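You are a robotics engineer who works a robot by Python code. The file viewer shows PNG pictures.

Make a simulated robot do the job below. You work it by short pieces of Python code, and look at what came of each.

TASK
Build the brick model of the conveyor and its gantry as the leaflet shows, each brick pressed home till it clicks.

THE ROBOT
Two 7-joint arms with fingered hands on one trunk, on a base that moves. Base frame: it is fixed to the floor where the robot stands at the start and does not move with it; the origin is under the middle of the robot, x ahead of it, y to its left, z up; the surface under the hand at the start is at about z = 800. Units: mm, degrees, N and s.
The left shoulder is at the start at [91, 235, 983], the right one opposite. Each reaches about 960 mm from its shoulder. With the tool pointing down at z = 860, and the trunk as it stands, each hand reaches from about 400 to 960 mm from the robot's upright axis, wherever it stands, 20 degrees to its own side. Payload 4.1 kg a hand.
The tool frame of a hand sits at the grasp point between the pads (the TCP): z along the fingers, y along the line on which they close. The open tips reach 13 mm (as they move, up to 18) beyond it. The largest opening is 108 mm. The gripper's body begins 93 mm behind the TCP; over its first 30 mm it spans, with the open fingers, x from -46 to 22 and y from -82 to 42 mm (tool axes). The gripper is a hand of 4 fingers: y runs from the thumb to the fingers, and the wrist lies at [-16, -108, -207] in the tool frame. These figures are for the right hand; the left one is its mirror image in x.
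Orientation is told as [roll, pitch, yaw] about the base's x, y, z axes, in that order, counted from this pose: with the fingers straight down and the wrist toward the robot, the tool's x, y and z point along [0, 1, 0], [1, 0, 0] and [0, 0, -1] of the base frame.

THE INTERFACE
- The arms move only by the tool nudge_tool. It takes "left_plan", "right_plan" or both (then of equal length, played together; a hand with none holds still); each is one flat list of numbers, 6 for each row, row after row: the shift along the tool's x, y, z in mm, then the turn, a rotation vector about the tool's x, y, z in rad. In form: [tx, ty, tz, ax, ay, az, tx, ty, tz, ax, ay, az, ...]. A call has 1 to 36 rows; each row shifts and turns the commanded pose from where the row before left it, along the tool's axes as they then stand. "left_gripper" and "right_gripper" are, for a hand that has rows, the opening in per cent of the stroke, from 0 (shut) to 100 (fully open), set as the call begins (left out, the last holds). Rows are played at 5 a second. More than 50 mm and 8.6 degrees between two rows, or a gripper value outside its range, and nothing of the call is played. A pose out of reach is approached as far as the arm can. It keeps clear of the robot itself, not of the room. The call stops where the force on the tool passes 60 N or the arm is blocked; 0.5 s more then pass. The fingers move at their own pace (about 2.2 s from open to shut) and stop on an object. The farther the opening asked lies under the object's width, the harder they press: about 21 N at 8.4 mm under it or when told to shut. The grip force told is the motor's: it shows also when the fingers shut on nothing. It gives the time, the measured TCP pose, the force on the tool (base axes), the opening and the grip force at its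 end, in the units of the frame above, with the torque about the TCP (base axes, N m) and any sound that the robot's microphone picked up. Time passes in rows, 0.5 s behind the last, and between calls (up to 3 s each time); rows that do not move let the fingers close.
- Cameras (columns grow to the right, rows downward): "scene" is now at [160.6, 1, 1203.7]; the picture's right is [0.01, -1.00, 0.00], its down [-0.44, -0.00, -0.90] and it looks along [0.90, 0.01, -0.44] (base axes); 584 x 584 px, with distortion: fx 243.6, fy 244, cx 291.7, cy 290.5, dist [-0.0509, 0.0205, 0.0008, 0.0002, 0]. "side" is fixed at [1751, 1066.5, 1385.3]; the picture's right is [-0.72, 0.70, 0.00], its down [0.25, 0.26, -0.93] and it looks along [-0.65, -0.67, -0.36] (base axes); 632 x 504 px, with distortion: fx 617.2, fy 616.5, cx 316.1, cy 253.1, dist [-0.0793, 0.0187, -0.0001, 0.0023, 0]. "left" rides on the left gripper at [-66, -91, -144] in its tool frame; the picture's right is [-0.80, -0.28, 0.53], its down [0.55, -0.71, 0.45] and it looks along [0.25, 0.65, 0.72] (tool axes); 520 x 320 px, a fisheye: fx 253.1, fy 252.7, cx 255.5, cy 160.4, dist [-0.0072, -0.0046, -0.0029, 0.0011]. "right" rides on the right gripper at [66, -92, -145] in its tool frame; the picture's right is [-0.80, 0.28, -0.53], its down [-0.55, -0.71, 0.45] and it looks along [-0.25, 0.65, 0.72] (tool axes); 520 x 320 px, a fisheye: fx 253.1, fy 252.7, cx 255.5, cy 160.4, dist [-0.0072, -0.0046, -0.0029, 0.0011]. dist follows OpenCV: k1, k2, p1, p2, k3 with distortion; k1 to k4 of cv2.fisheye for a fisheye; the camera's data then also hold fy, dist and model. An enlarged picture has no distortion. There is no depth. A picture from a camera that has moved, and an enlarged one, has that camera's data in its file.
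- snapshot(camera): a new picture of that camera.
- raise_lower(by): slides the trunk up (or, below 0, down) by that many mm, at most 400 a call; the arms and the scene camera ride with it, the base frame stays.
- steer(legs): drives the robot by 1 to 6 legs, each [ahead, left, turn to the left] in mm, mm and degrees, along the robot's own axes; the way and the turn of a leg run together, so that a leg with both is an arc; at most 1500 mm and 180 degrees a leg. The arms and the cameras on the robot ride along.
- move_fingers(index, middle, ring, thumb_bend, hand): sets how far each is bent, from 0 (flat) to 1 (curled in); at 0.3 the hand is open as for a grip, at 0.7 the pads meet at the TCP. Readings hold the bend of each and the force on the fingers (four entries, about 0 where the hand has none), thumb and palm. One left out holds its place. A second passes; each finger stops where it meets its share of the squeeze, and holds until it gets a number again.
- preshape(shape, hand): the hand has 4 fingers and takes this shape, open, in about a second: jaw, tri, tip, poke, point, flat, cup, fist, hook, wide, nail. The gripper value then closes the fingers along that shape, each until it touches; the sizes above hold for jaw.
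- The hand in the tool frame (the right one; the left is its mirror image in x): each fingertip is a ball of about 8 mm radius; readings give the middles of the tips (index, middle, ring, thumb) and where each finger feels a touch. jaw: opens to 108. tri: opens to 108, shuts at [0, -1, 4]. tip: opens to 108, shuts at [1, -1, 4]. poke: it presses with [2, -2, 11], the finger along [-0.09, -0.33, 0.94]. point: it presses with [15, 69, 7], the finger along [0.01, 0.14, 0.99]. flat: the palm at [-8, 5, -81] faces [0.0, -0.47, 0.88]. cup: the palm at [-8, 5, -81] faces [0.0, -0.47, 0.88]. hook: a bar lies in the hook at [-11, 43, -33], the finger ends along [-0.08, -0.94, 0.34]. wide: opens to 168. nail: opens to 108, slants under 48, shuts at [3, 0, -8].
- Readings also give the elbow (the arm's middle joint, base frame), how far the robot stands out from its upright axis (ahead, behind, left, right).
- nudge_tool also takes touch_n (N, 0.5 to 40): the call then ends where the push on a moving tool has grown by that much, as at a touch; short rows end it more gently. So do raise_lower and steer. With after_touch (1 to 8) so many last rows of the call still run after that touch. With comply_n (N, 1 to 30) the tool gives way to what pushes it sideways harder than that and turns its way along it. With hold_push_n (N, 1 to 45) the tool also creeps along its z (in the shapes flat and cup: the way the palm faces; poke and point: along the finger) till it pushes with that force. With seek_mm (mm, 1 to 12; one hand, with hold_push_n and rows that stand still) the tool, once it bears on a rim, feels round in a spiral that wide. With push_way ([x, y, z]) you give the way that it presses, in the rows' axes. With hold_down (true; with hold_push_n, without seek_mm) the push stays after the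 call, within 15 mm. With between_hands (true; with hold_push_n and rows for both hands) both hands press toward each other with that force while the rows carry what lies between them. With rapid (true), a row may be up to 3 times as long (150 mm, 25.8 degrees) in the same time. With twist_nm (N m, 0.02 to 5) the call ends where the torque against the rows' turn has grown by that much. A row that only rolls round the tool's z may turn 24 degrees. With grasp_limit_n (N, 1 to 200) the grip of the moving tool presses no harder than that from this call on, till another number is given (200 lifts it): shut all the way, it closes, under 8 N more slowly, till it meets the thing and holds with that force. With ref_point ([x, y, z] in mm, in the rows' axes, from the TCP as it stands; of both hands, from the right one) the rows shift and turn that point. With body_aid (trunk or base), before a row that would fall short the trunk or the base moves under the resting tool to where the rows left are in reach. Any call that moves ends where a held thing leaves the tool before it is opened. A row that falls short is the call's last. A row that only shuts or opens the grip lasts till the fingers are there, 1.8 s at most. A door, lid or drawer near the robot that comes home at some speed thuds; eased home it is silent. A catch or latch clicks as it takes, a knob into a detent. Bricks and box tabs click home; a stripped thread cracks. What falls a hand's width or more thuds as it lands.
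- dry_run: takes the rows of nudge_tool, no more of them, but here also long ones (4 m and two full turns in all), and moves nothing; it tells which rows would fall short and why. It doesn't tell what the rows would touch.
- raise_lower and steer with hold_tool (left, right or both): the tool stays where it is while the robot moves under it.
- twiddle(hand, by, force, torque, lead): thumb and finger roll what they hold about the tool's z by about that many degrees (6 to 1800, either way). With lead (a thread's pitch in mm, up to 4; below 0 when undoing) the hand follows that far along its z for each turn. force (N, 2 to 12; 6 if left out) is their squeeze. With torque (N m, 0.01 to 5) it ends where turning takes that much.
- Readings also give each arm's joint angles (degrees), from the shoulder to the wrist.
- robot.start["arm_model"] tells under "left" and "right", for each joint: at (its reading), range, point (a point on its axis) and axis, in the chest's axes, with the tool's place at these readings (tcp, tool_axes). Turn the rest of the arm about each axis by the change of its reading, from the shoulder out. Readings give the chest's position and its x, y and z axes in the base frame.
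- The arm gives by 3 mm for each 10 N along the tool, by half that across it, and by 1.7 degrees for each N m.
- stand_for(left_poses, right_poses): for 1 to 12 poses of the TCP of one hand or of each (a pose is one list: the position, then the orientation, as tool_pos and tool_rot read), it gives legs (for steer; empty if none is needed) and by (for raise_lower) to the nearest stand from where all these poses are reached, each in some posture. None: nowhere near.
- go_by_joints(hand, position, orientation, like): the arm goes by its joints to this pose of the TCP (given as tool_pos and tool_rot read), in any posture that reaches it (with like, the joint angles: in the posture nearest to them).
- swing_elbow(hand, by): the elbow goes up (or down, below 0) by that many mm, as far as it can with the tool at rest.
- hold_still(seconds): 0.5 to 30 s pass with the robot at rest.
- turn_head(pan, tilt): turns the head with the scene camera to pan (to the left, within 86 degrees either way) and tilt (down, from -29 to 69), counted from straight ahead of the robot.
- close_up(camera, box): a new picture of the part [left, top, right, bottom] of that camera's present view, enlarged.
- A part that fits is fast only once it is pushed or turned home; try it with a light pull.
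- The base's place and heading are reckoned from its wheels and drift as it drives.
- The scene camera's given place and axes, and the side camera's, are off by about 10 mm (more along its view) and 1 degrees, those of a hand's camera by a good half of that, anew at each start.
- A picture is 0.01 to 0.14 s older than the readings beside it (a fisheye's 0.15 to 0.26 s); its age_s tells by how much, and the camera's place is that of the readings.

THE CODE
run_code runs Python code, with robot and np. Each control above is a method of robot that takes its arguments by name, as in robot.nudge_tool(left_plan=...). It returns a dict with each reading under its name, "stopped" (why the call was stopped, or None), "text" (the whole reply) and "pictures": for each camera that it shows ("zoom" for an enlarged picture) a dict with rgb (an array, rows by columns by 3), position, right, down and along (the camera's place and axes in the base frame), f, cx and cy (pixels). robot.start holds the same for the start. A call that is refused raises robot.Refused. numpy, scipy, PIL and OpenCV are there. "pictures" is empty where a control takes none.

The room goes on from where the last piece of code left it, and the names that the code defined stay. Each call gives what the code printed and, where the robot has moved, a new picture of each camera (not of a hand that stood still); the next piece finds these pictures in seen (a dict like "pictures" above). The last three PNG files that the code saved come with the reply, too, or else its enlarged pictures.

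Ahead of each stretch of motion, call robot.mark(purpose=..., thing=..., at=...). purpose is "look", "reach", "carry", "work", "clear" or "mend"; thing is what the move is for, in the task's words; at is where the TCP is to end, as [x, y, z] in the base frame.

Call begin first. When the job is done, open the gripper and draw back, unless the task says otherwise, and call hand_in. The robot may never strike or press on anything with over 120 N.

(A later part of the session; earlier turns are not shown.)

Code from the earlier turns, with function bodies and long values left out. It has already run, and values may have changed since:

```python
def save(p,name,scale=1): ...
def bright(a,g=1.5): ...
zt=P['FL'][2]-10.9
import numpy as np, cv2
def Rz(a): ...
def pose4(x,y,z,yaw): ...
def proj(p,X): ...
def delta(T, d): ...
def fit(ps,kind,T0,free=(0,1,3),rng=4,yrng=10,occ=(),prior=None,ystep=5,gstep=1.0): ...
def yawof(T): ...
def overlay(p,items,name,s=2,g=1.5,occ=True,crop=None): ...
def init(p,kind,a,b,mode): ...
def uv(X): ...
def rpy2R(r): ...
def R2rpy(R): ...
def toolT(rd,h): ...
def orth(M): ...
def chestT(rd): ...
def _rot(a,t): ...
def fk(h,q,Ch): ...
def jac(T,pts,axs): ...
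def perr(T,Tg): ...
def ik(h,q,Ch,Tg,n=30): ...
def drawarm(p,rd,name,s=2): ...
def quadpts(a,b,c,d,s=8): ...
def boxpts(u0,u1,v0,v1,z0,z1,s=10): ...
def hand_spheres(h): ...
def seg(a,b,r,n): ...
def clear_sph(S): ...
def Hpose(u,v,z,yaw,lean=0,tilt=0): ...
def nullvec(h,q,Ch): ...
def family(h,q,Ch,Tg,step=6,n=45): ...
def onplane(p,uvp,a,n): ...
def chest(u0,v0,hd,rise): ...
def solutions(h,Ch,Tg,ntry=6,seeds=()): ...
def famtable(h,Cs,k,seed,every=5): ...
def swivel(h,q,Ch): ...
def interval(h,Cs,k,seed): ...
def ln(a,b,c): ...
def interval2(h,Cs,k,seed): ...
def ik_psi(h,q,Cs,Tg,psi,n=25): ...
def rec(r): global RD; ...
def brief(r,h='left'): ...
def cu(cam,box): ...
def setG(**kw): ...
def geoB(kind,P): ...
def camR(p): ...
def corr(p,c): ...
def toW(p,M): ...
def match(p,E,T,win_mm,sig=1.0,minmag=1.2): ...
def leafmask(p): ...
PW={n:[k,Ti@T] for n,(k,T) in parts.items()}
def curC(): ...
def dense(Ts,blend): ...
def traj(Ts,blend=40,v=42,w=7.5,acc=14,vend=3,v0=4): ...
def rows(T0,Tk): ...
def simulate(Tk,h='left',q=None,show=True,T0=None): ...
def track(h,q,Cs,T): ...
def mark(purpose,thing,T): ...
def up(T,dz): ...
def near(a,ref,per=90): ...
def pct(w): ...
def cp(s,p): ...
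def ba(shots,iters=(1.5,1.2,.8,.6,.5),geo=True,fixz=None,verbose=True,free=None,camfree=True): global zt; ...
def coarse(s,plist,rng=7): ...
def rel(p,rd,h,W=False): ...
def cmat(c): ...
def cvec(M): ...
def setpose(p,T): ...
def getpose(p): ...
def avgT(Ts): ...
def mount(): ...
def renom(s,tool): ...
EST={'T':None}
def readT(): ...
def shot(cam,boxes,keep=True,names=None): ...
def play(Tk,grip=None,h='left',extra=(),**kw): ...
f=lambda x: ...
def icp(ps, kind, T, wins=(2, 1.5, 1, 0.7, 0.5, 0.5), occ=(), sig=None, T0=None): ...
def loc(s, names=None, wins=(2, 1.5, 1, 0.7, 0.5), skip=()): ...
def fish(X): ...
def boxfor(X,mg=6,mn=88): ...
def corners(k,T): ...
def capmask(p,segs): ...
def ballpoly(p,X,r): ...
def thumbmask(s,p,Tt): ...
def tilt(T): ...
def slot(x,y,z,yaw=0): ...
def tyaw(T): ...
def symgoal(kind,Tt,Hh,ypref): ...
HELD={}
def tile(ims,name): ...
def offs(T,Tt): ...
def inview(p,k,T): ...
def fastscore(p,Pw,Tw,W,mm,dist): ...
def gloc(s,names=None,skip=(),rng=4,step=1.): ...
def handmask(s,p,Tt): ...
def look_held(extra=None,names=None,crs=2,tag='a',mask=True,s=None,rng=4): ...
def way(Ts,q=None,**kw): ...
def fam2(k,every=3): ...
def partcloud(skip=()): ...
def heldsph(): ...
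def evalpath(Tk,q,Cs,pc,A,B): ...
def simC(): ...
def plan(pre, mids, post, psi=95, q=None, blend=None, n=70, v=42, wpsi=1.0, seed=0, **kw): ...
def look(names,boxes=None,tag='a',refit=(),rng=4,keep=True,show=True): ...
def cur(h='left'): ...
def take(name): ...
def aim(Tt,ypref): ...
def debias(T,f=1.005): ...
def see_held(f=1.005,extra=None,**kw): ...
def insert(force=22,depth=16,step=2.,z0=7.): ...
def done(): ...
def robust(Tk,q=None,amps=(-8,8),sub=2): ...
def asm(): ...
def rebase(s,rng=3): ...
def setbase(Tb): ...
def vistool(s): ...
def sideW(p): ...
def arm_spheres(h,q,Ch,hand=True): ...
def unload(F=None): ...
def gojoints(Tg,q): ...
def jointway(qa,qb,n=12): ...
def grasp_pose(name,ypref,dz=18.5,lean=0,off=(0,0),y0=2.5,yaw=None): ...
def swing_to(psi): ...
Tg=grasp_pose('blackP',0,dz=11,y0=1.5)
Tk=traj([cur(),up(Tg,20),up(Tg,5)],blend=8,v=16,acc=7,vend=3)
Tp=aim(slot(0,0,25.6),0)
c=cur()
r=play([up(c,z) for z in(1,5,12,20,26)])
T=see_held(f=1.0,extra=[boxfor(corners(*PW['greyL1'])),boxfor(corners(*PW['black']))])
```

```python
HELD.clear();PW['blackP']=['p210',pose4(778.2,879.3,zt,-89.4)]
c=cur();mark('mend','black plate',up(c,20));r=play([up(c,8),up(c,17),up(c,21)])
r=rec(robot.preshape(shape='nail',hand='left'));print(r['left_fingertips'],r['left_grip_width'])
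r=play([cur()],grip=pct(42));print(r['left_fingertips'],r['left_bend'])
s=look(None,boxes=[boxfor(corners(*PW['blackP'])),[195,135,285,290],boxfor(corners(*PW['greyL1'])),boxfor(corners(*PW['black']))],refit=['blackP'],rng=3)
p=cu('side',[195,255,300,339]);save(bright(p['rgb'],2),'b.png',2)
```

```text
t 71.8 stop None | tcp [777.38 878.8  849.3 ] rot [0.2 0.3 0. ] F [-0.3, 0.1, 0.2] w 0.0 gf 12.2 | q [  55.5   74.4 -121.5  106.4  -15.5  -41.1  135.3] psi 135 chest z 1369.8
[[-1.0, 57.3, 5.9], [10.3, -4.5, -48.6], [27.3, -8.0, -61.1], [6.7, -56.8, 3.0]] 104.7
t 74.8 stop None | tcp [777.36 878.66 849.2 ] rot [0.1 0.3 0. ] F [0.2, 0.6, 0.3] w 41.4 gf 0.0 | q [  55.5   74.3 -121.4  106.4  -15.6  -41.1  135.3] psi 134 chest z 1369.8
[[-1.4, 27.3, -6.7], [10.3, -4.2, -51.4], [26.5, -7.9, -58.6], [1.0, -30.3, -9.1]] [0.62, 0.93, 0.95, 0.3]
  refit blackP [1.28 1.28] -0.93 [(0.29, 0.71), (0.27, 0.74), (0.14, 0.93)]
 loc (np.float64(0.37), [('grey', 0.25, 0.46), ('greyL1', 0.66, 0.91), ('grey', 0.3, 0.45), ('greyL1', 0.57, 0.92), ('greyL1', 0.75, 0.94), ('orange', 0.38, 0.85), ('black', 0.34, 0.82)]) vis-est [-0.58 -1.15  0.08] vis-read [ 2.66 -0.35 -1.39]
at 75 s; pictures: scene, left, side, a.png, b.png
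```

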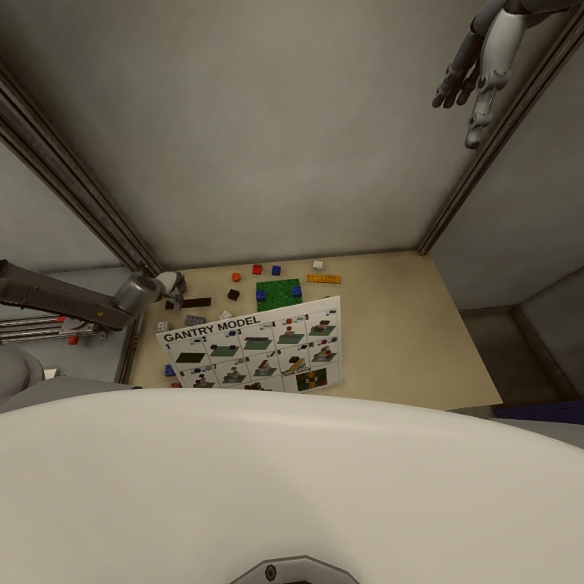

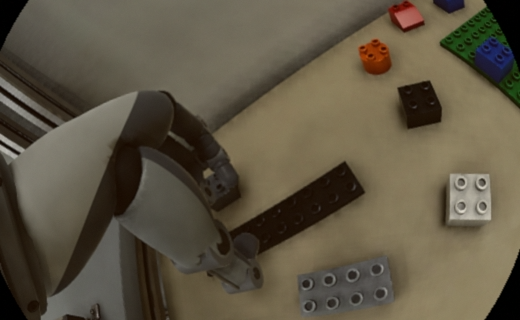

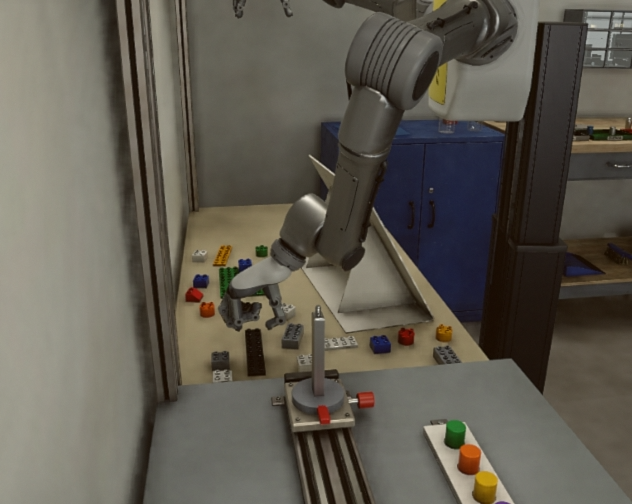

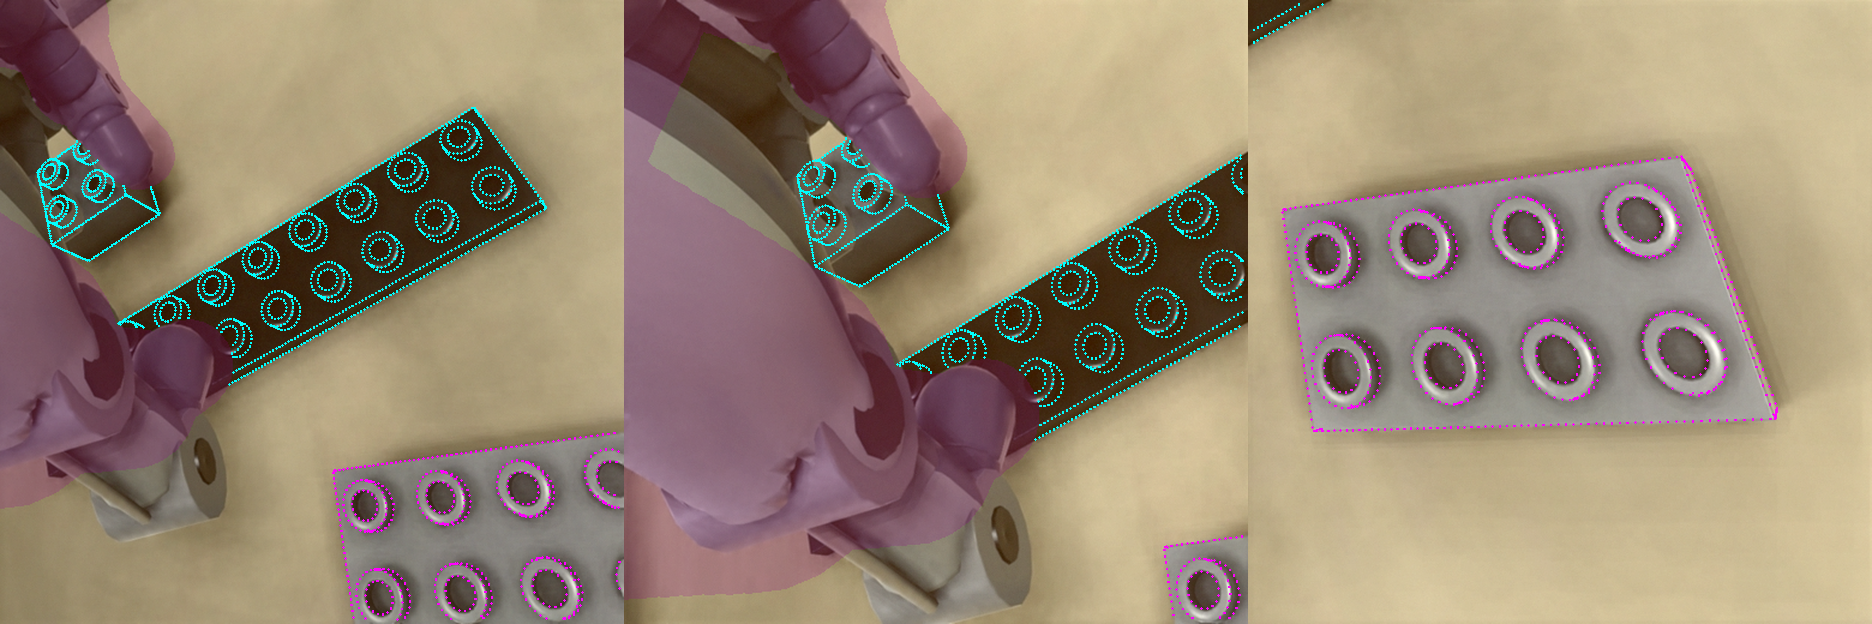

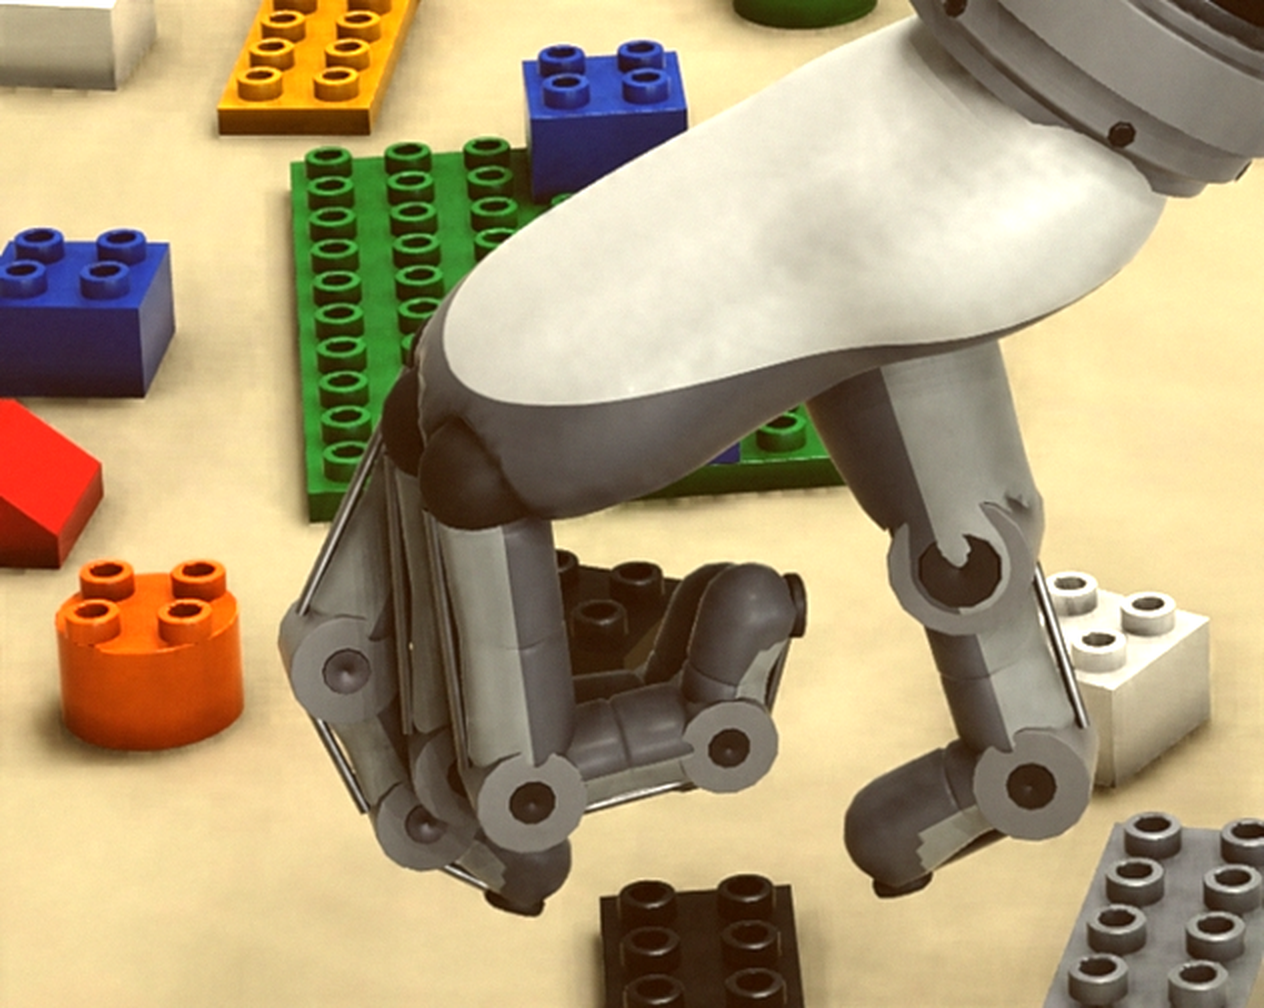

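```python
k,T=PW['blackP'];Tg=grasp_pose('blackP',0,dz=2.5,y0=1.5,off=(-4.5,0));assert abs(tyaw(Tg)-tyaw(cur()))<5
mark('reach','black plate',Tg)
r=play(traj([cur(),up(Tg,24),up(Tg,4)],blend=8,v=16,acc=7,vend=3))
if abs(r['left_wrist_force'][2])<3:
    r=play([cur()]*4,hold_push_n=3);print(r['left_finger forces'],r['left_fingertips'],r.get('left_touch'))
    r=play([cur()]*4,grip=0,grasp_limit_n=5,hold_push_n=3);print(r['left_finger forces'],r['left_fingertips'],r.get('left_touch'))
    take('blackP');T=see_held(f=1.0,extra=[boxfor(corners(*PW['greyL1'])),boxfor(corners(*PW['black']))]);print(T[:3,3],tilt(T),yawof(T),cur()[:3,3])
    p=cu('side',[205,300,310,384]);save(bright(p['rgb'],2),'b.png',2)
```

```text
grasp blackP yaw -0.3 width across 32 [781.01 884.77 803.59]
t 76.3 stop None | tcp [778.06 885.64 810.5 ] rot [ 0.  -0.2 -0.6] F [0.6, 0.4, -0.4] w 41.0 gf 0.1 | q [  50.4   70.8 -118.9   98.9  -20.3  -38.8  139.3] psi 135 chest z 1369.3
t 77.3 stop None | tcp [778.59 886.63 804.7 ] rot [ 0.1 -0.2 -0.6] F [0.4, 0.4, 0.2] w 41.0 gf 0.1 | q [  49.9   70.4 -118.6   98.2  -20.6  -38.7  139.5] psi 135 chest z 1369.3
[0.0, 0.0, 0.0, 0.1, 0.1, 0.0] [[-1.9, 28.1, -6.9], [9.8, -4.2, -49.2], [26.5, -7.9, -58.6], [0.6, -28.8, -9.3]] None
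t 79.7 stop None | tcp [779.46 886.26 805.7 ] rot [ 0.1 -0.3 -0.6] F [1.4, -0.1, 3.8] w 24.6 gf 4.7 | q [  49.7   70.3 -118.5   98.   -20.7  -38.7  139.6] psi 135 chest z 1369.7
[6.1, 0.0, 0.0, 0.0, 5.4, 0.0] [[-1.8, 18.6, -7.1], [9.0, -2.5, -62.6], [26.5, -6.2, -68.8], [-0.1, -21.8, -8.4]] [[3.0, 16.0, -0.9], None, None, [5.2, -16.0, -1.2]]
 loc (np.float64(0.47), [('greyL1', 0.6, 0.93), ('greyL1', 0.67, 0.91), ('orange', 0.38, 0.89), ('black', 0.45, 0.86), ('slope', 0.36, 0.84)]) vis-est [ 2.98 -2.85 -1.88] vis-read [ 2.08 -0.35 -2.28]
 held [(0.3, 0.7)] sd [0.23 0.08 0.32 0.38 0.39 0.25] in tool [-5.29 -0.2   2.55] slip [-2.89 -1.19  1.66] [ 0.55  0.13 -0.84]
[781.3  880.63 800.86] [-0.44 -0.16] -91.04632418172618 [781.54 885.91 803.42]
at 80 s; pictures: scene, left, side, a.png, b.png
```

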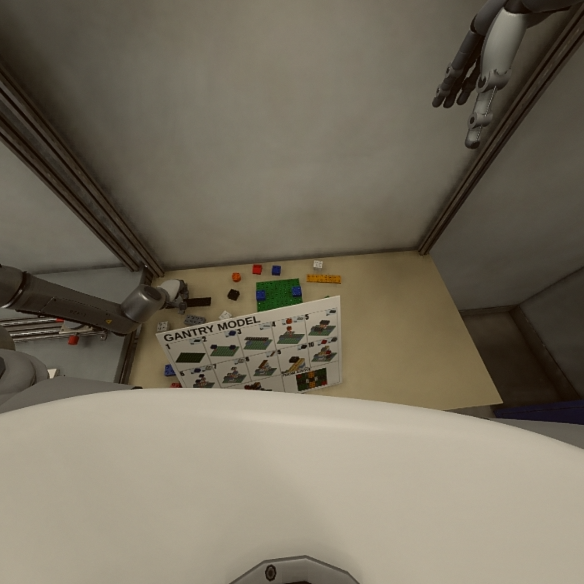

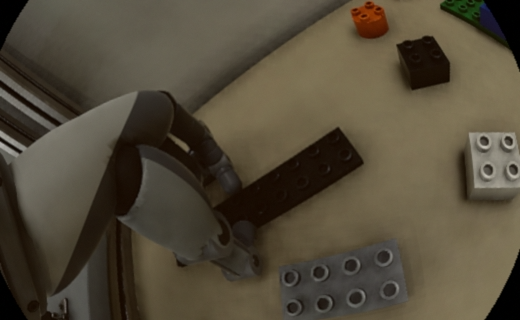

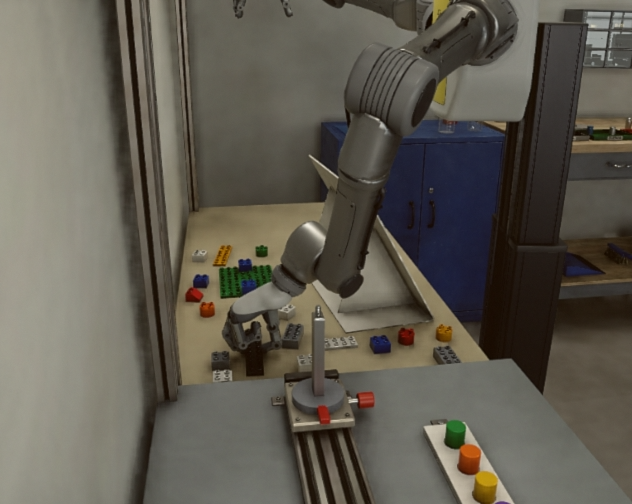

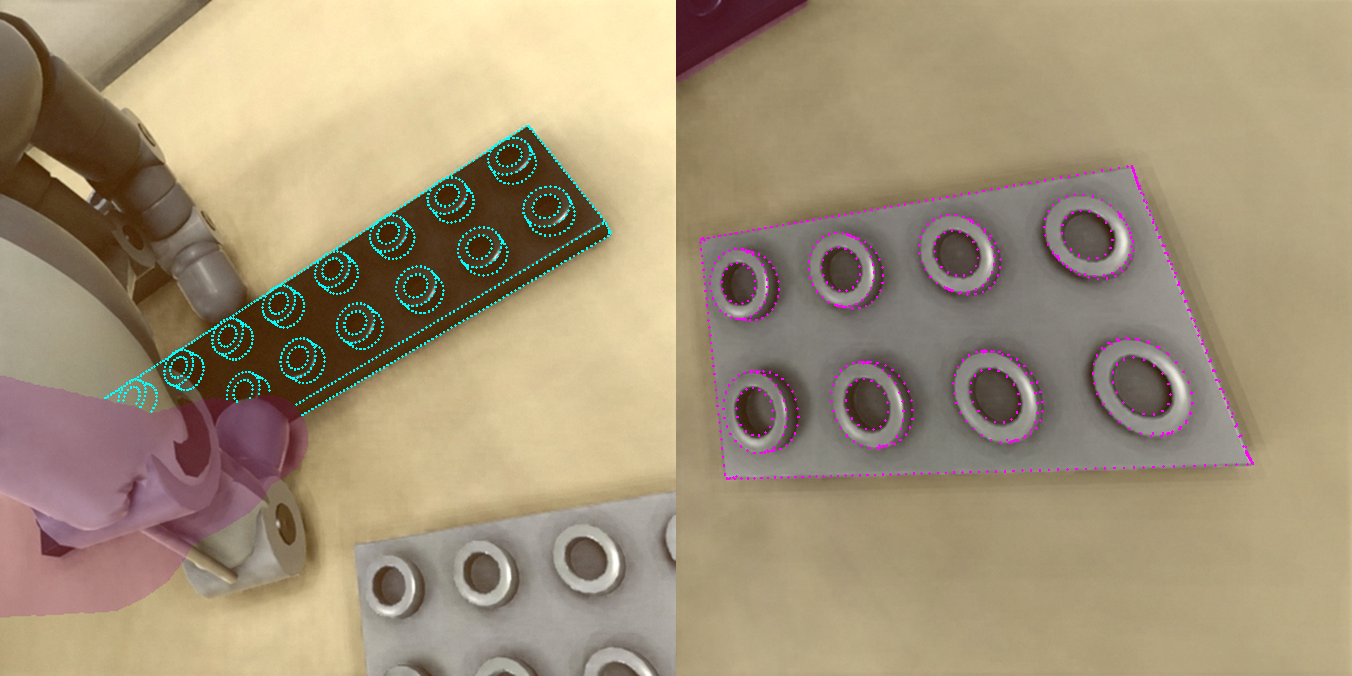

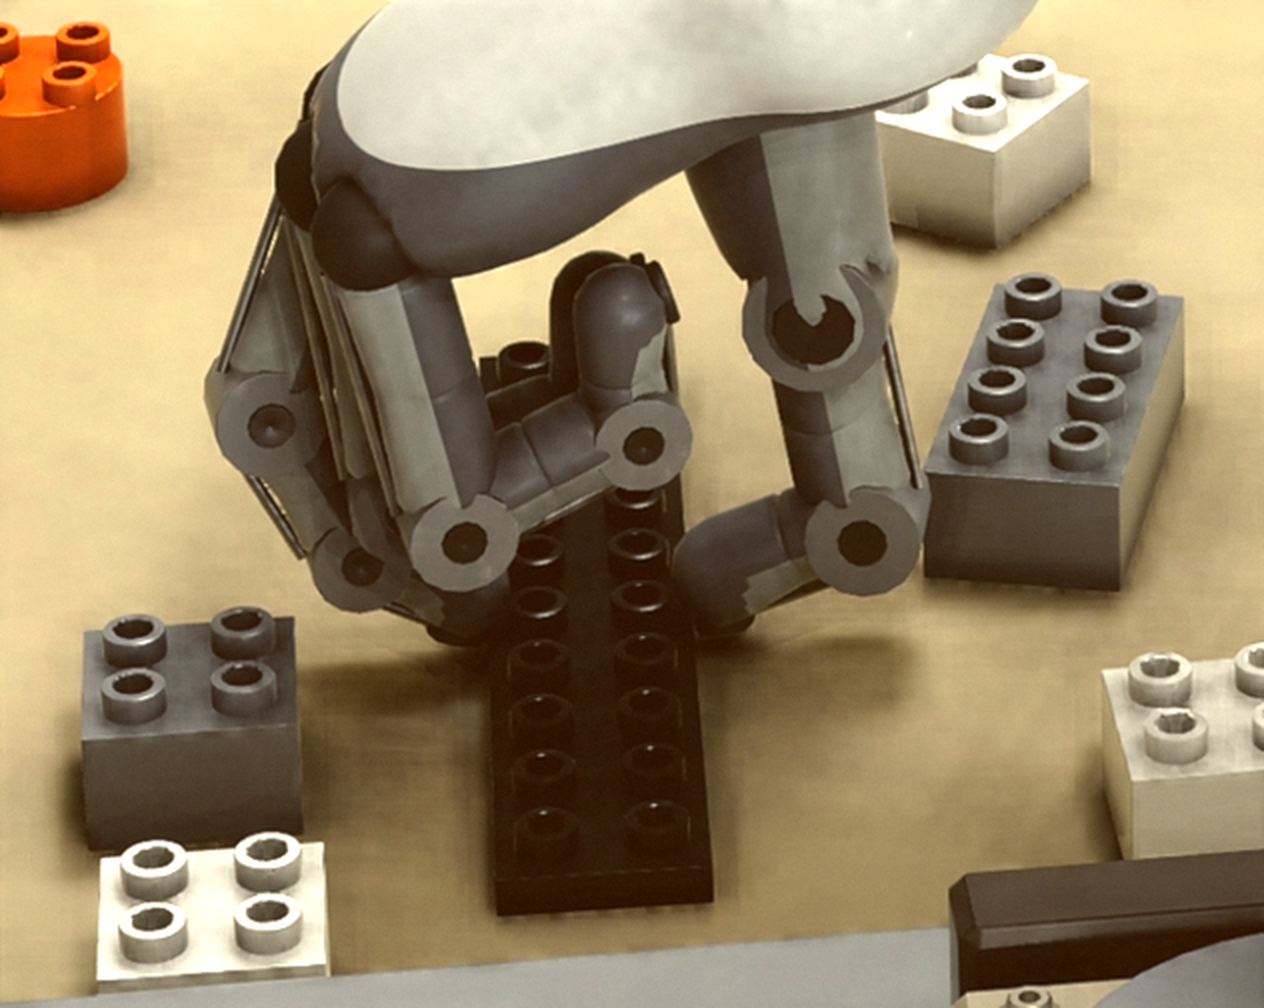

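```python
HELD['label']='black plate';Tp=aim(slot(0,0,25.6),0);mark('carry','black plate',Tp)
c=cur();EST['T']=up(c,-1.2);r=play([up(c,z) for z in(2,8,16,24,32,38)]);print(r['left_finger forces'],r['left_fingertips'],r.get('left_touch'))
T=see_held(f=1.0,extra=[boxfor(corners(*PW['greyL1'])),boxfor(corners(*PW['black']))]);print(T[:3,3],tilt(T),yawof(T),cur()[:3,3])
p=cu('side',[205,290,310,374]);save(bright(p['rgb'],2),'b.png',2)
```

```text
t 81.2 stop None | tcp [779.99 885.17 843.6 ] rot [ 0.1 -0.2 -0.6] F [0.5, -1.3, 0.3] w 24.5 gf 4.6 | q [  53.1   74.6 -119.   104.6  -17.3  -39.6  135.3] psi 134 chest z 1369.7
[5.2, 0.0, 0.0, 0.0, 5.2, 0.0] [[-1.8, 18.6, -7.1], [9.0, -2.5, -62.6], [26.5, -6.2, -68.8], [-0.1, -21.8, -8.4]] [[4.6, 16.5, -0.5], None, None, [4.9, -16.2, -0.8]]
 loc (np.float64(0.51), [('grey', 0.41, 0.5), ('greyL1', 0.58, 0.95), ('greyL1', 0.66, 0.92), ('orange', 0.36, 0.87), ('black', 0.39, 0.83), ('slope', 0.33, 0.78)]) vis-est [ 0.45 -0.08 -3.53] vis-read [ 2.    0.66 -5.71]
 held [(0.36, 0.66)] sd [0.27 0.07 0.38 0.42 0.41 0.27] in tool [-4.86 -0.2   3.47] slip [-0.43 -0.   -0.92] [-0.25  4.15  0.07]
('offset', array([-325.31,   11.99,    7.73]), 'rot', array([ 0.29,  4.3 , -2.74]))
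[781.76 880.97 834.41] [-0.26 -4.3 ] -91.00564240295712 [781.99 885.83 837.89]
at 81 s; pictures: scene, left, side, a.png, b.png
```

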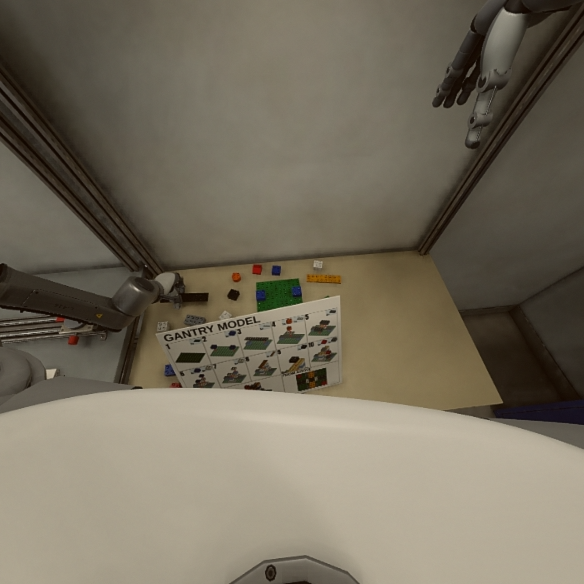

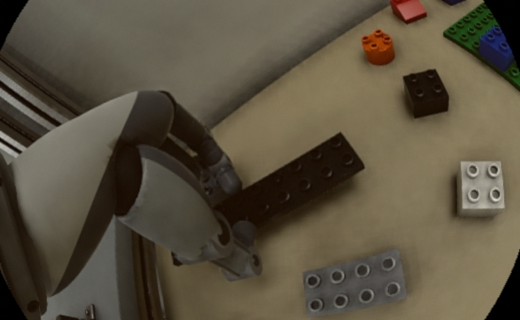

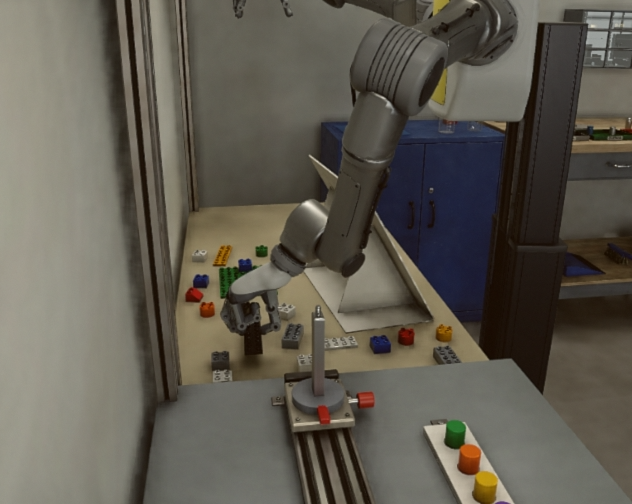

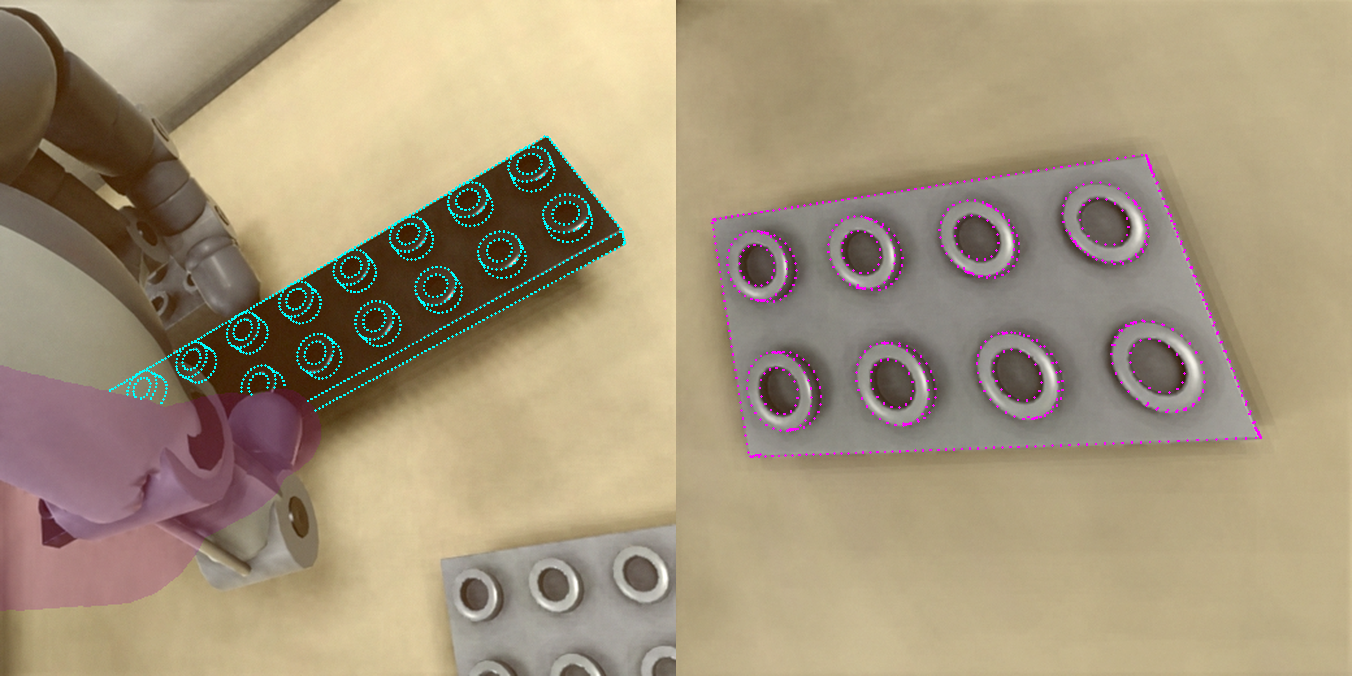

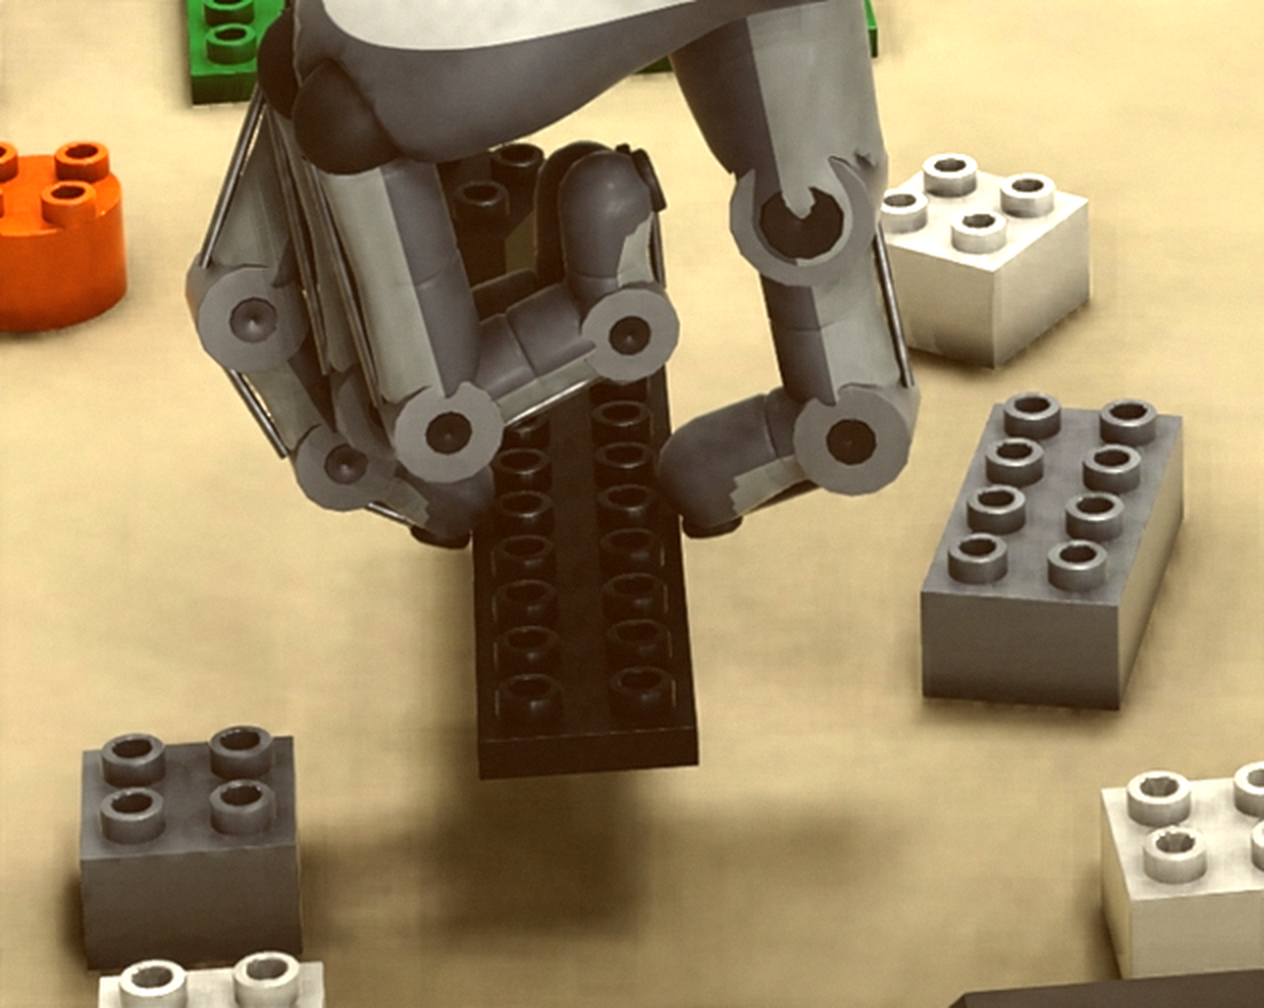

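```python
T=see_held(f=1.0,extra=[boxfor(corners(*PW['greyL1'])),boxfor(corners(*PW['black']))]);print(T[:3,3],tilt(T),yawof(T),cur()[:3,3])
Tp=aim(slot(0,0,25.6),0);print(Tp[:3,3],R2rpy(Tp[:3,:3]));c=cur()
Tk=traj([c,up(c,14),up(Tp,22),up(Tp,15)],blend=15,v=35,acc=9);Q,_=simulate(Tk);print([round(clear_sph(arm_spheres('left',x,simC()))['leaf']) for x in Q])
Tp0=Hpose(*Tp[:3,3],tyaw(Tp));Tk=traj([c,up(c,14),up(Tp0,22),up(Tp0,15)],blend=15,v=35,acc=9);Q,_=simulate(Tk);print([round(clear_sph(arm_spheres('left',x,simC()))['leaf']) for x in Q])
```

```text
loc (np.float64(0.52), [('grey', 0.43, 0.43), ('greyL1', 0.62, 0.94), ('greyL1', 0.66, 0.91), ('orange', 0.37, 0.86), ('black', 0.39, 0.86), ('slope', 0.4, 0.83)]) vis-est [-0.01 -0.01  0.02] vis-read [ 2.    0.65 -5.69]
 held [(0.33, 0.69)] sd [0.26 0.07 0.37 0.41 0.41 0.27] in tool [-4.85  0.02  3.77] slip [ 0.    0.22 -0.31] [ 0.01 -0.33 -0.23]
('offset', array([-325.31,   12.2 ,    7.44]), 'rot', array([ 0.28,  3.98, -2.98]))
[781.97 880.98 834.13] [-0.26 -3.98] -91.24366988687854 [781.98 885.82 837.91]
[779.37 560.54 830.12] [-3.85  0.05  2.46]
sim n 14 err 0.0 worst {'leaf': (22, 12), 'nb': (101, 0), 'wall': (115, 0)} q [  63.   38. -113.  108.   13.  -71.  133.] psi [134, 130, 124, 117, 110, 106, 103, 103] maxdq 4.0
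[98, 88, 75, 61, 47, 41, 38, 35, 31, 27, 25, 22, 22, 24]
sim n 14 err 0.0 worst {'leaf': (18, 12), 'nb': (101, 0), 'wall': (115, 0)} q [  64.   36. -114.  108.   16.  -74.  131.] psi [134, 130, 124, 117, 110, 106, 103, 103] maxdq 5.0
[98, 88, 74, 59, 45, 39, 36, 32, 27, 24, 20, 18, 18, 20]
at 81 s; pictures: a.png
```

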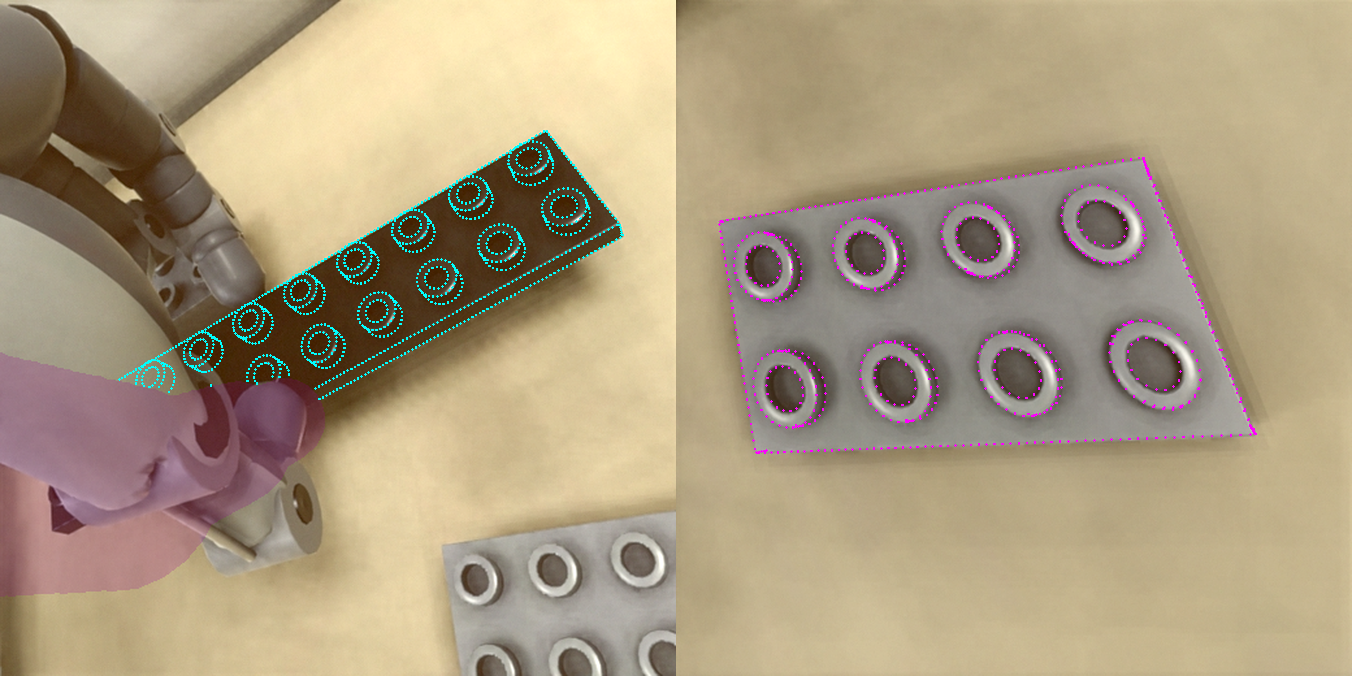

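```python
c=cur();c[2,3]+=3;EST['T']=c
Tk=traj([c,up(c,12),up(Tp,24),up(Tp,15)],blend=15,v=35,acc=9);r=play(Tk+[Tk[-1]]);print(r['left_finger forces'],r.get('left_touch'))
T=see_held(f=1.0,names=asm(),rng=6,crs=2,extra=[boxfor(corners(*PW['base'])),boxfor(corners(*PW['blue4']))])
SA=sideW(cu('side',[200,130,400,310]));overlay(SA,[],'b.png',s=1.6)
```

```text
t 85.1 stop None | tcp [777.32 560.21 849.6 ] rot [-4.   0.   2.6] F [-0.1, -0.4, 0.2] w 24.5 gf 4.7 | q [  62.9   38.1 -114.   108.    11.8  -70.6  134. ] psi 103 chest z 1369.3
[5.0, 0.0, 0.0, 0.1, 5.0, 0.1] [[4.6, 16.2, 0.3], None, None, [5.3, -16.7, -1.1]]
 loc (np.float64(0.45), [('base', 0.38, 0.75), ('blue4', 0.42, 0.76), ('base', 0.34, 0.75), ('blue4', 0.41, 0.77), ('base', 0.63, 0.9), ('blue4', 0.66, 0.75)]) vis-est [-1.02 -1.88  2.66] vis-read [ 1.03 -1.55 -1.81]
 held [(0.41, 0.58)] sd [0.4  0.08 0.62 0.57 0.5  0.36] in tool [-4.16  1.04  6.36] slip [-0.52  1.01 -2.63] [ 0.7   4.4  -0.78]
('offset', array([ 1.34, -0.03, 15.05]), 'rot', array([ 0.67,  4.22, -0.36]))
at 85 s; pictures: scene, left, side, a.png, b.png
```

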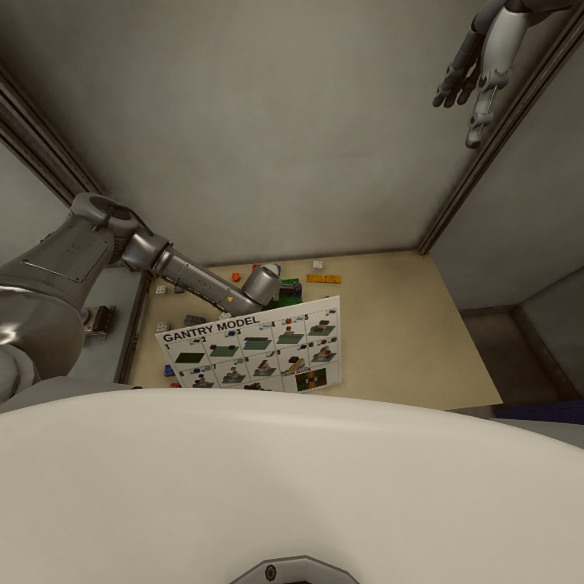

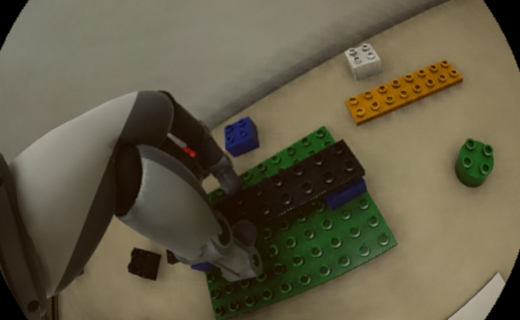

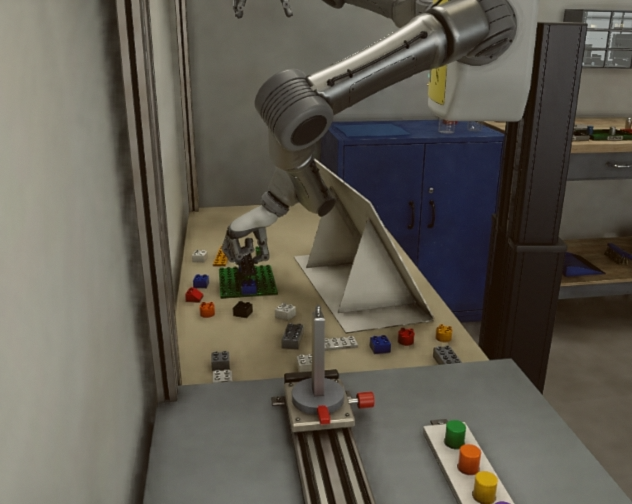

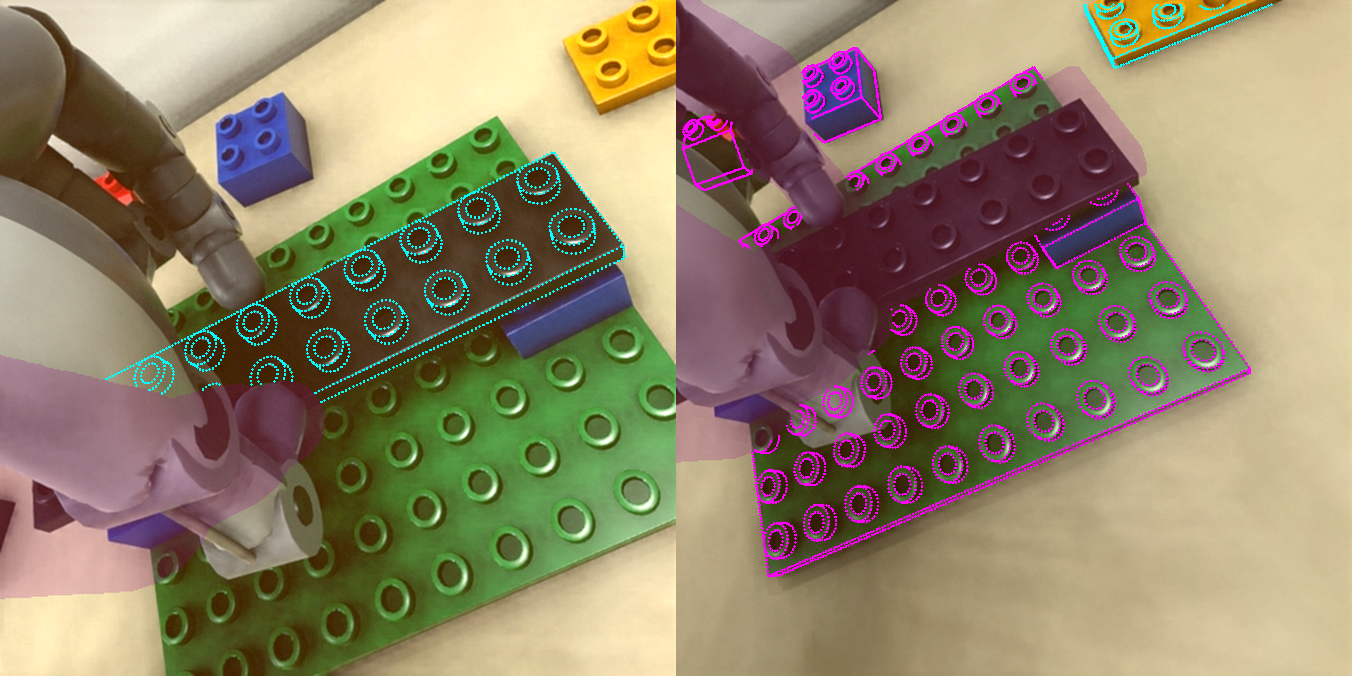

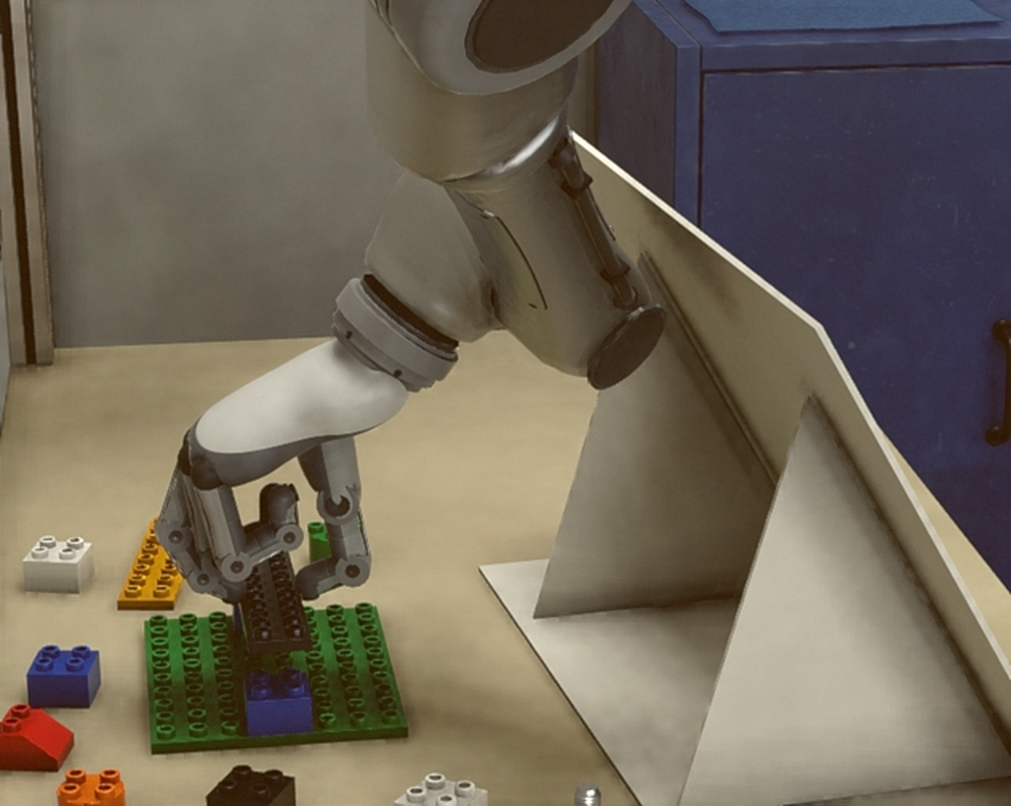

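```python
lib15=r'''
def hullmask(p,k,T,dil=9):
    m=np.zeros(p['rgb'].shape[:2],np.uint8);cv2.fillConvexPoly(m,cv2.convexHull(np.round(proj(p,corners(k,T))).astype(np.int32)),1);return cv2.dilate(m,np.ones((dil,dil),np.uint8))>0
def robotmask(p):
    S=arm_spheres('left',np.array(RD['left_joint angles']),simC());Tt=cur()
    return capmask(p,[(x[:3],x[:3],x[3]) for x in S if x[3]>16])|handmask(dict(tips=np.array(RD['left_fingertips'])),p,Tt)
def side_view(box=(200,232,306,316),held=None):
    p=sideW(cu('side',box));p['mask']=robotmask(p);m0=p['mask'].copy()
    if held: p['mask']=m0|hullmask(p,*held)
    s=dict(cam='side0',pics=[p],c=np.zeros(6),names=None,tool=up(PW['base'][1],20));st=gloc(s,names=asm(),rng=5);q=cp(s,p);q['mask']=m0;print(' side',st);return q
'''
open('lib15.py','w').write(lib15);exec(lib15)
sv=side_view(held=('p210',T))
s=HELD['s'];hp=cp(s,s['pics'][0]);hp['mask']=handmask(s,hp,cur())
p2=shot('left',[[290,125,380,215]],keep=False);p2['tool']=s['tool'];setpose(p2['pics'][0],getpose(s['pics'][0]));p2['c']=s['c'];hp2=cp(p2,p2['pics'][0])
T1,sc=fit([hp,hp2,sv],'p210',T,rng=0,free=(0,1,2,3,4,5));T2,st_,sd=icp([hp,hp2,sv],'p210',T1,wins=(1,.7,.5,.5));print(sc,st_,sd,offs(T2,HELD['goal']))
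tile([overlay(hp2,[('p210',T2)],None,s=1.6,g=3),overlay(sv,[('p210',T2)]+[PW[n] for n in asm()],None,s=1.65,g=2.6)],'a.png')
```

```text
side (np.float64(0.46), [('base', 0.34, 0.79), ('blue2', 0.52, 0.56), ('blue4', 0.69, 0.47)])
0.3528880028142371 [(0.39, 0.71), (0.58, 0.95), (0.42, 0.56)] [0.05 0.03 0.06 0.06 0.18 0.05] ('offset', array([ 1.32, -1.24, 16.96]), 'rot', array([-0.32,  5.32,  0.29]))
at 85 s; pictures: a.png
```

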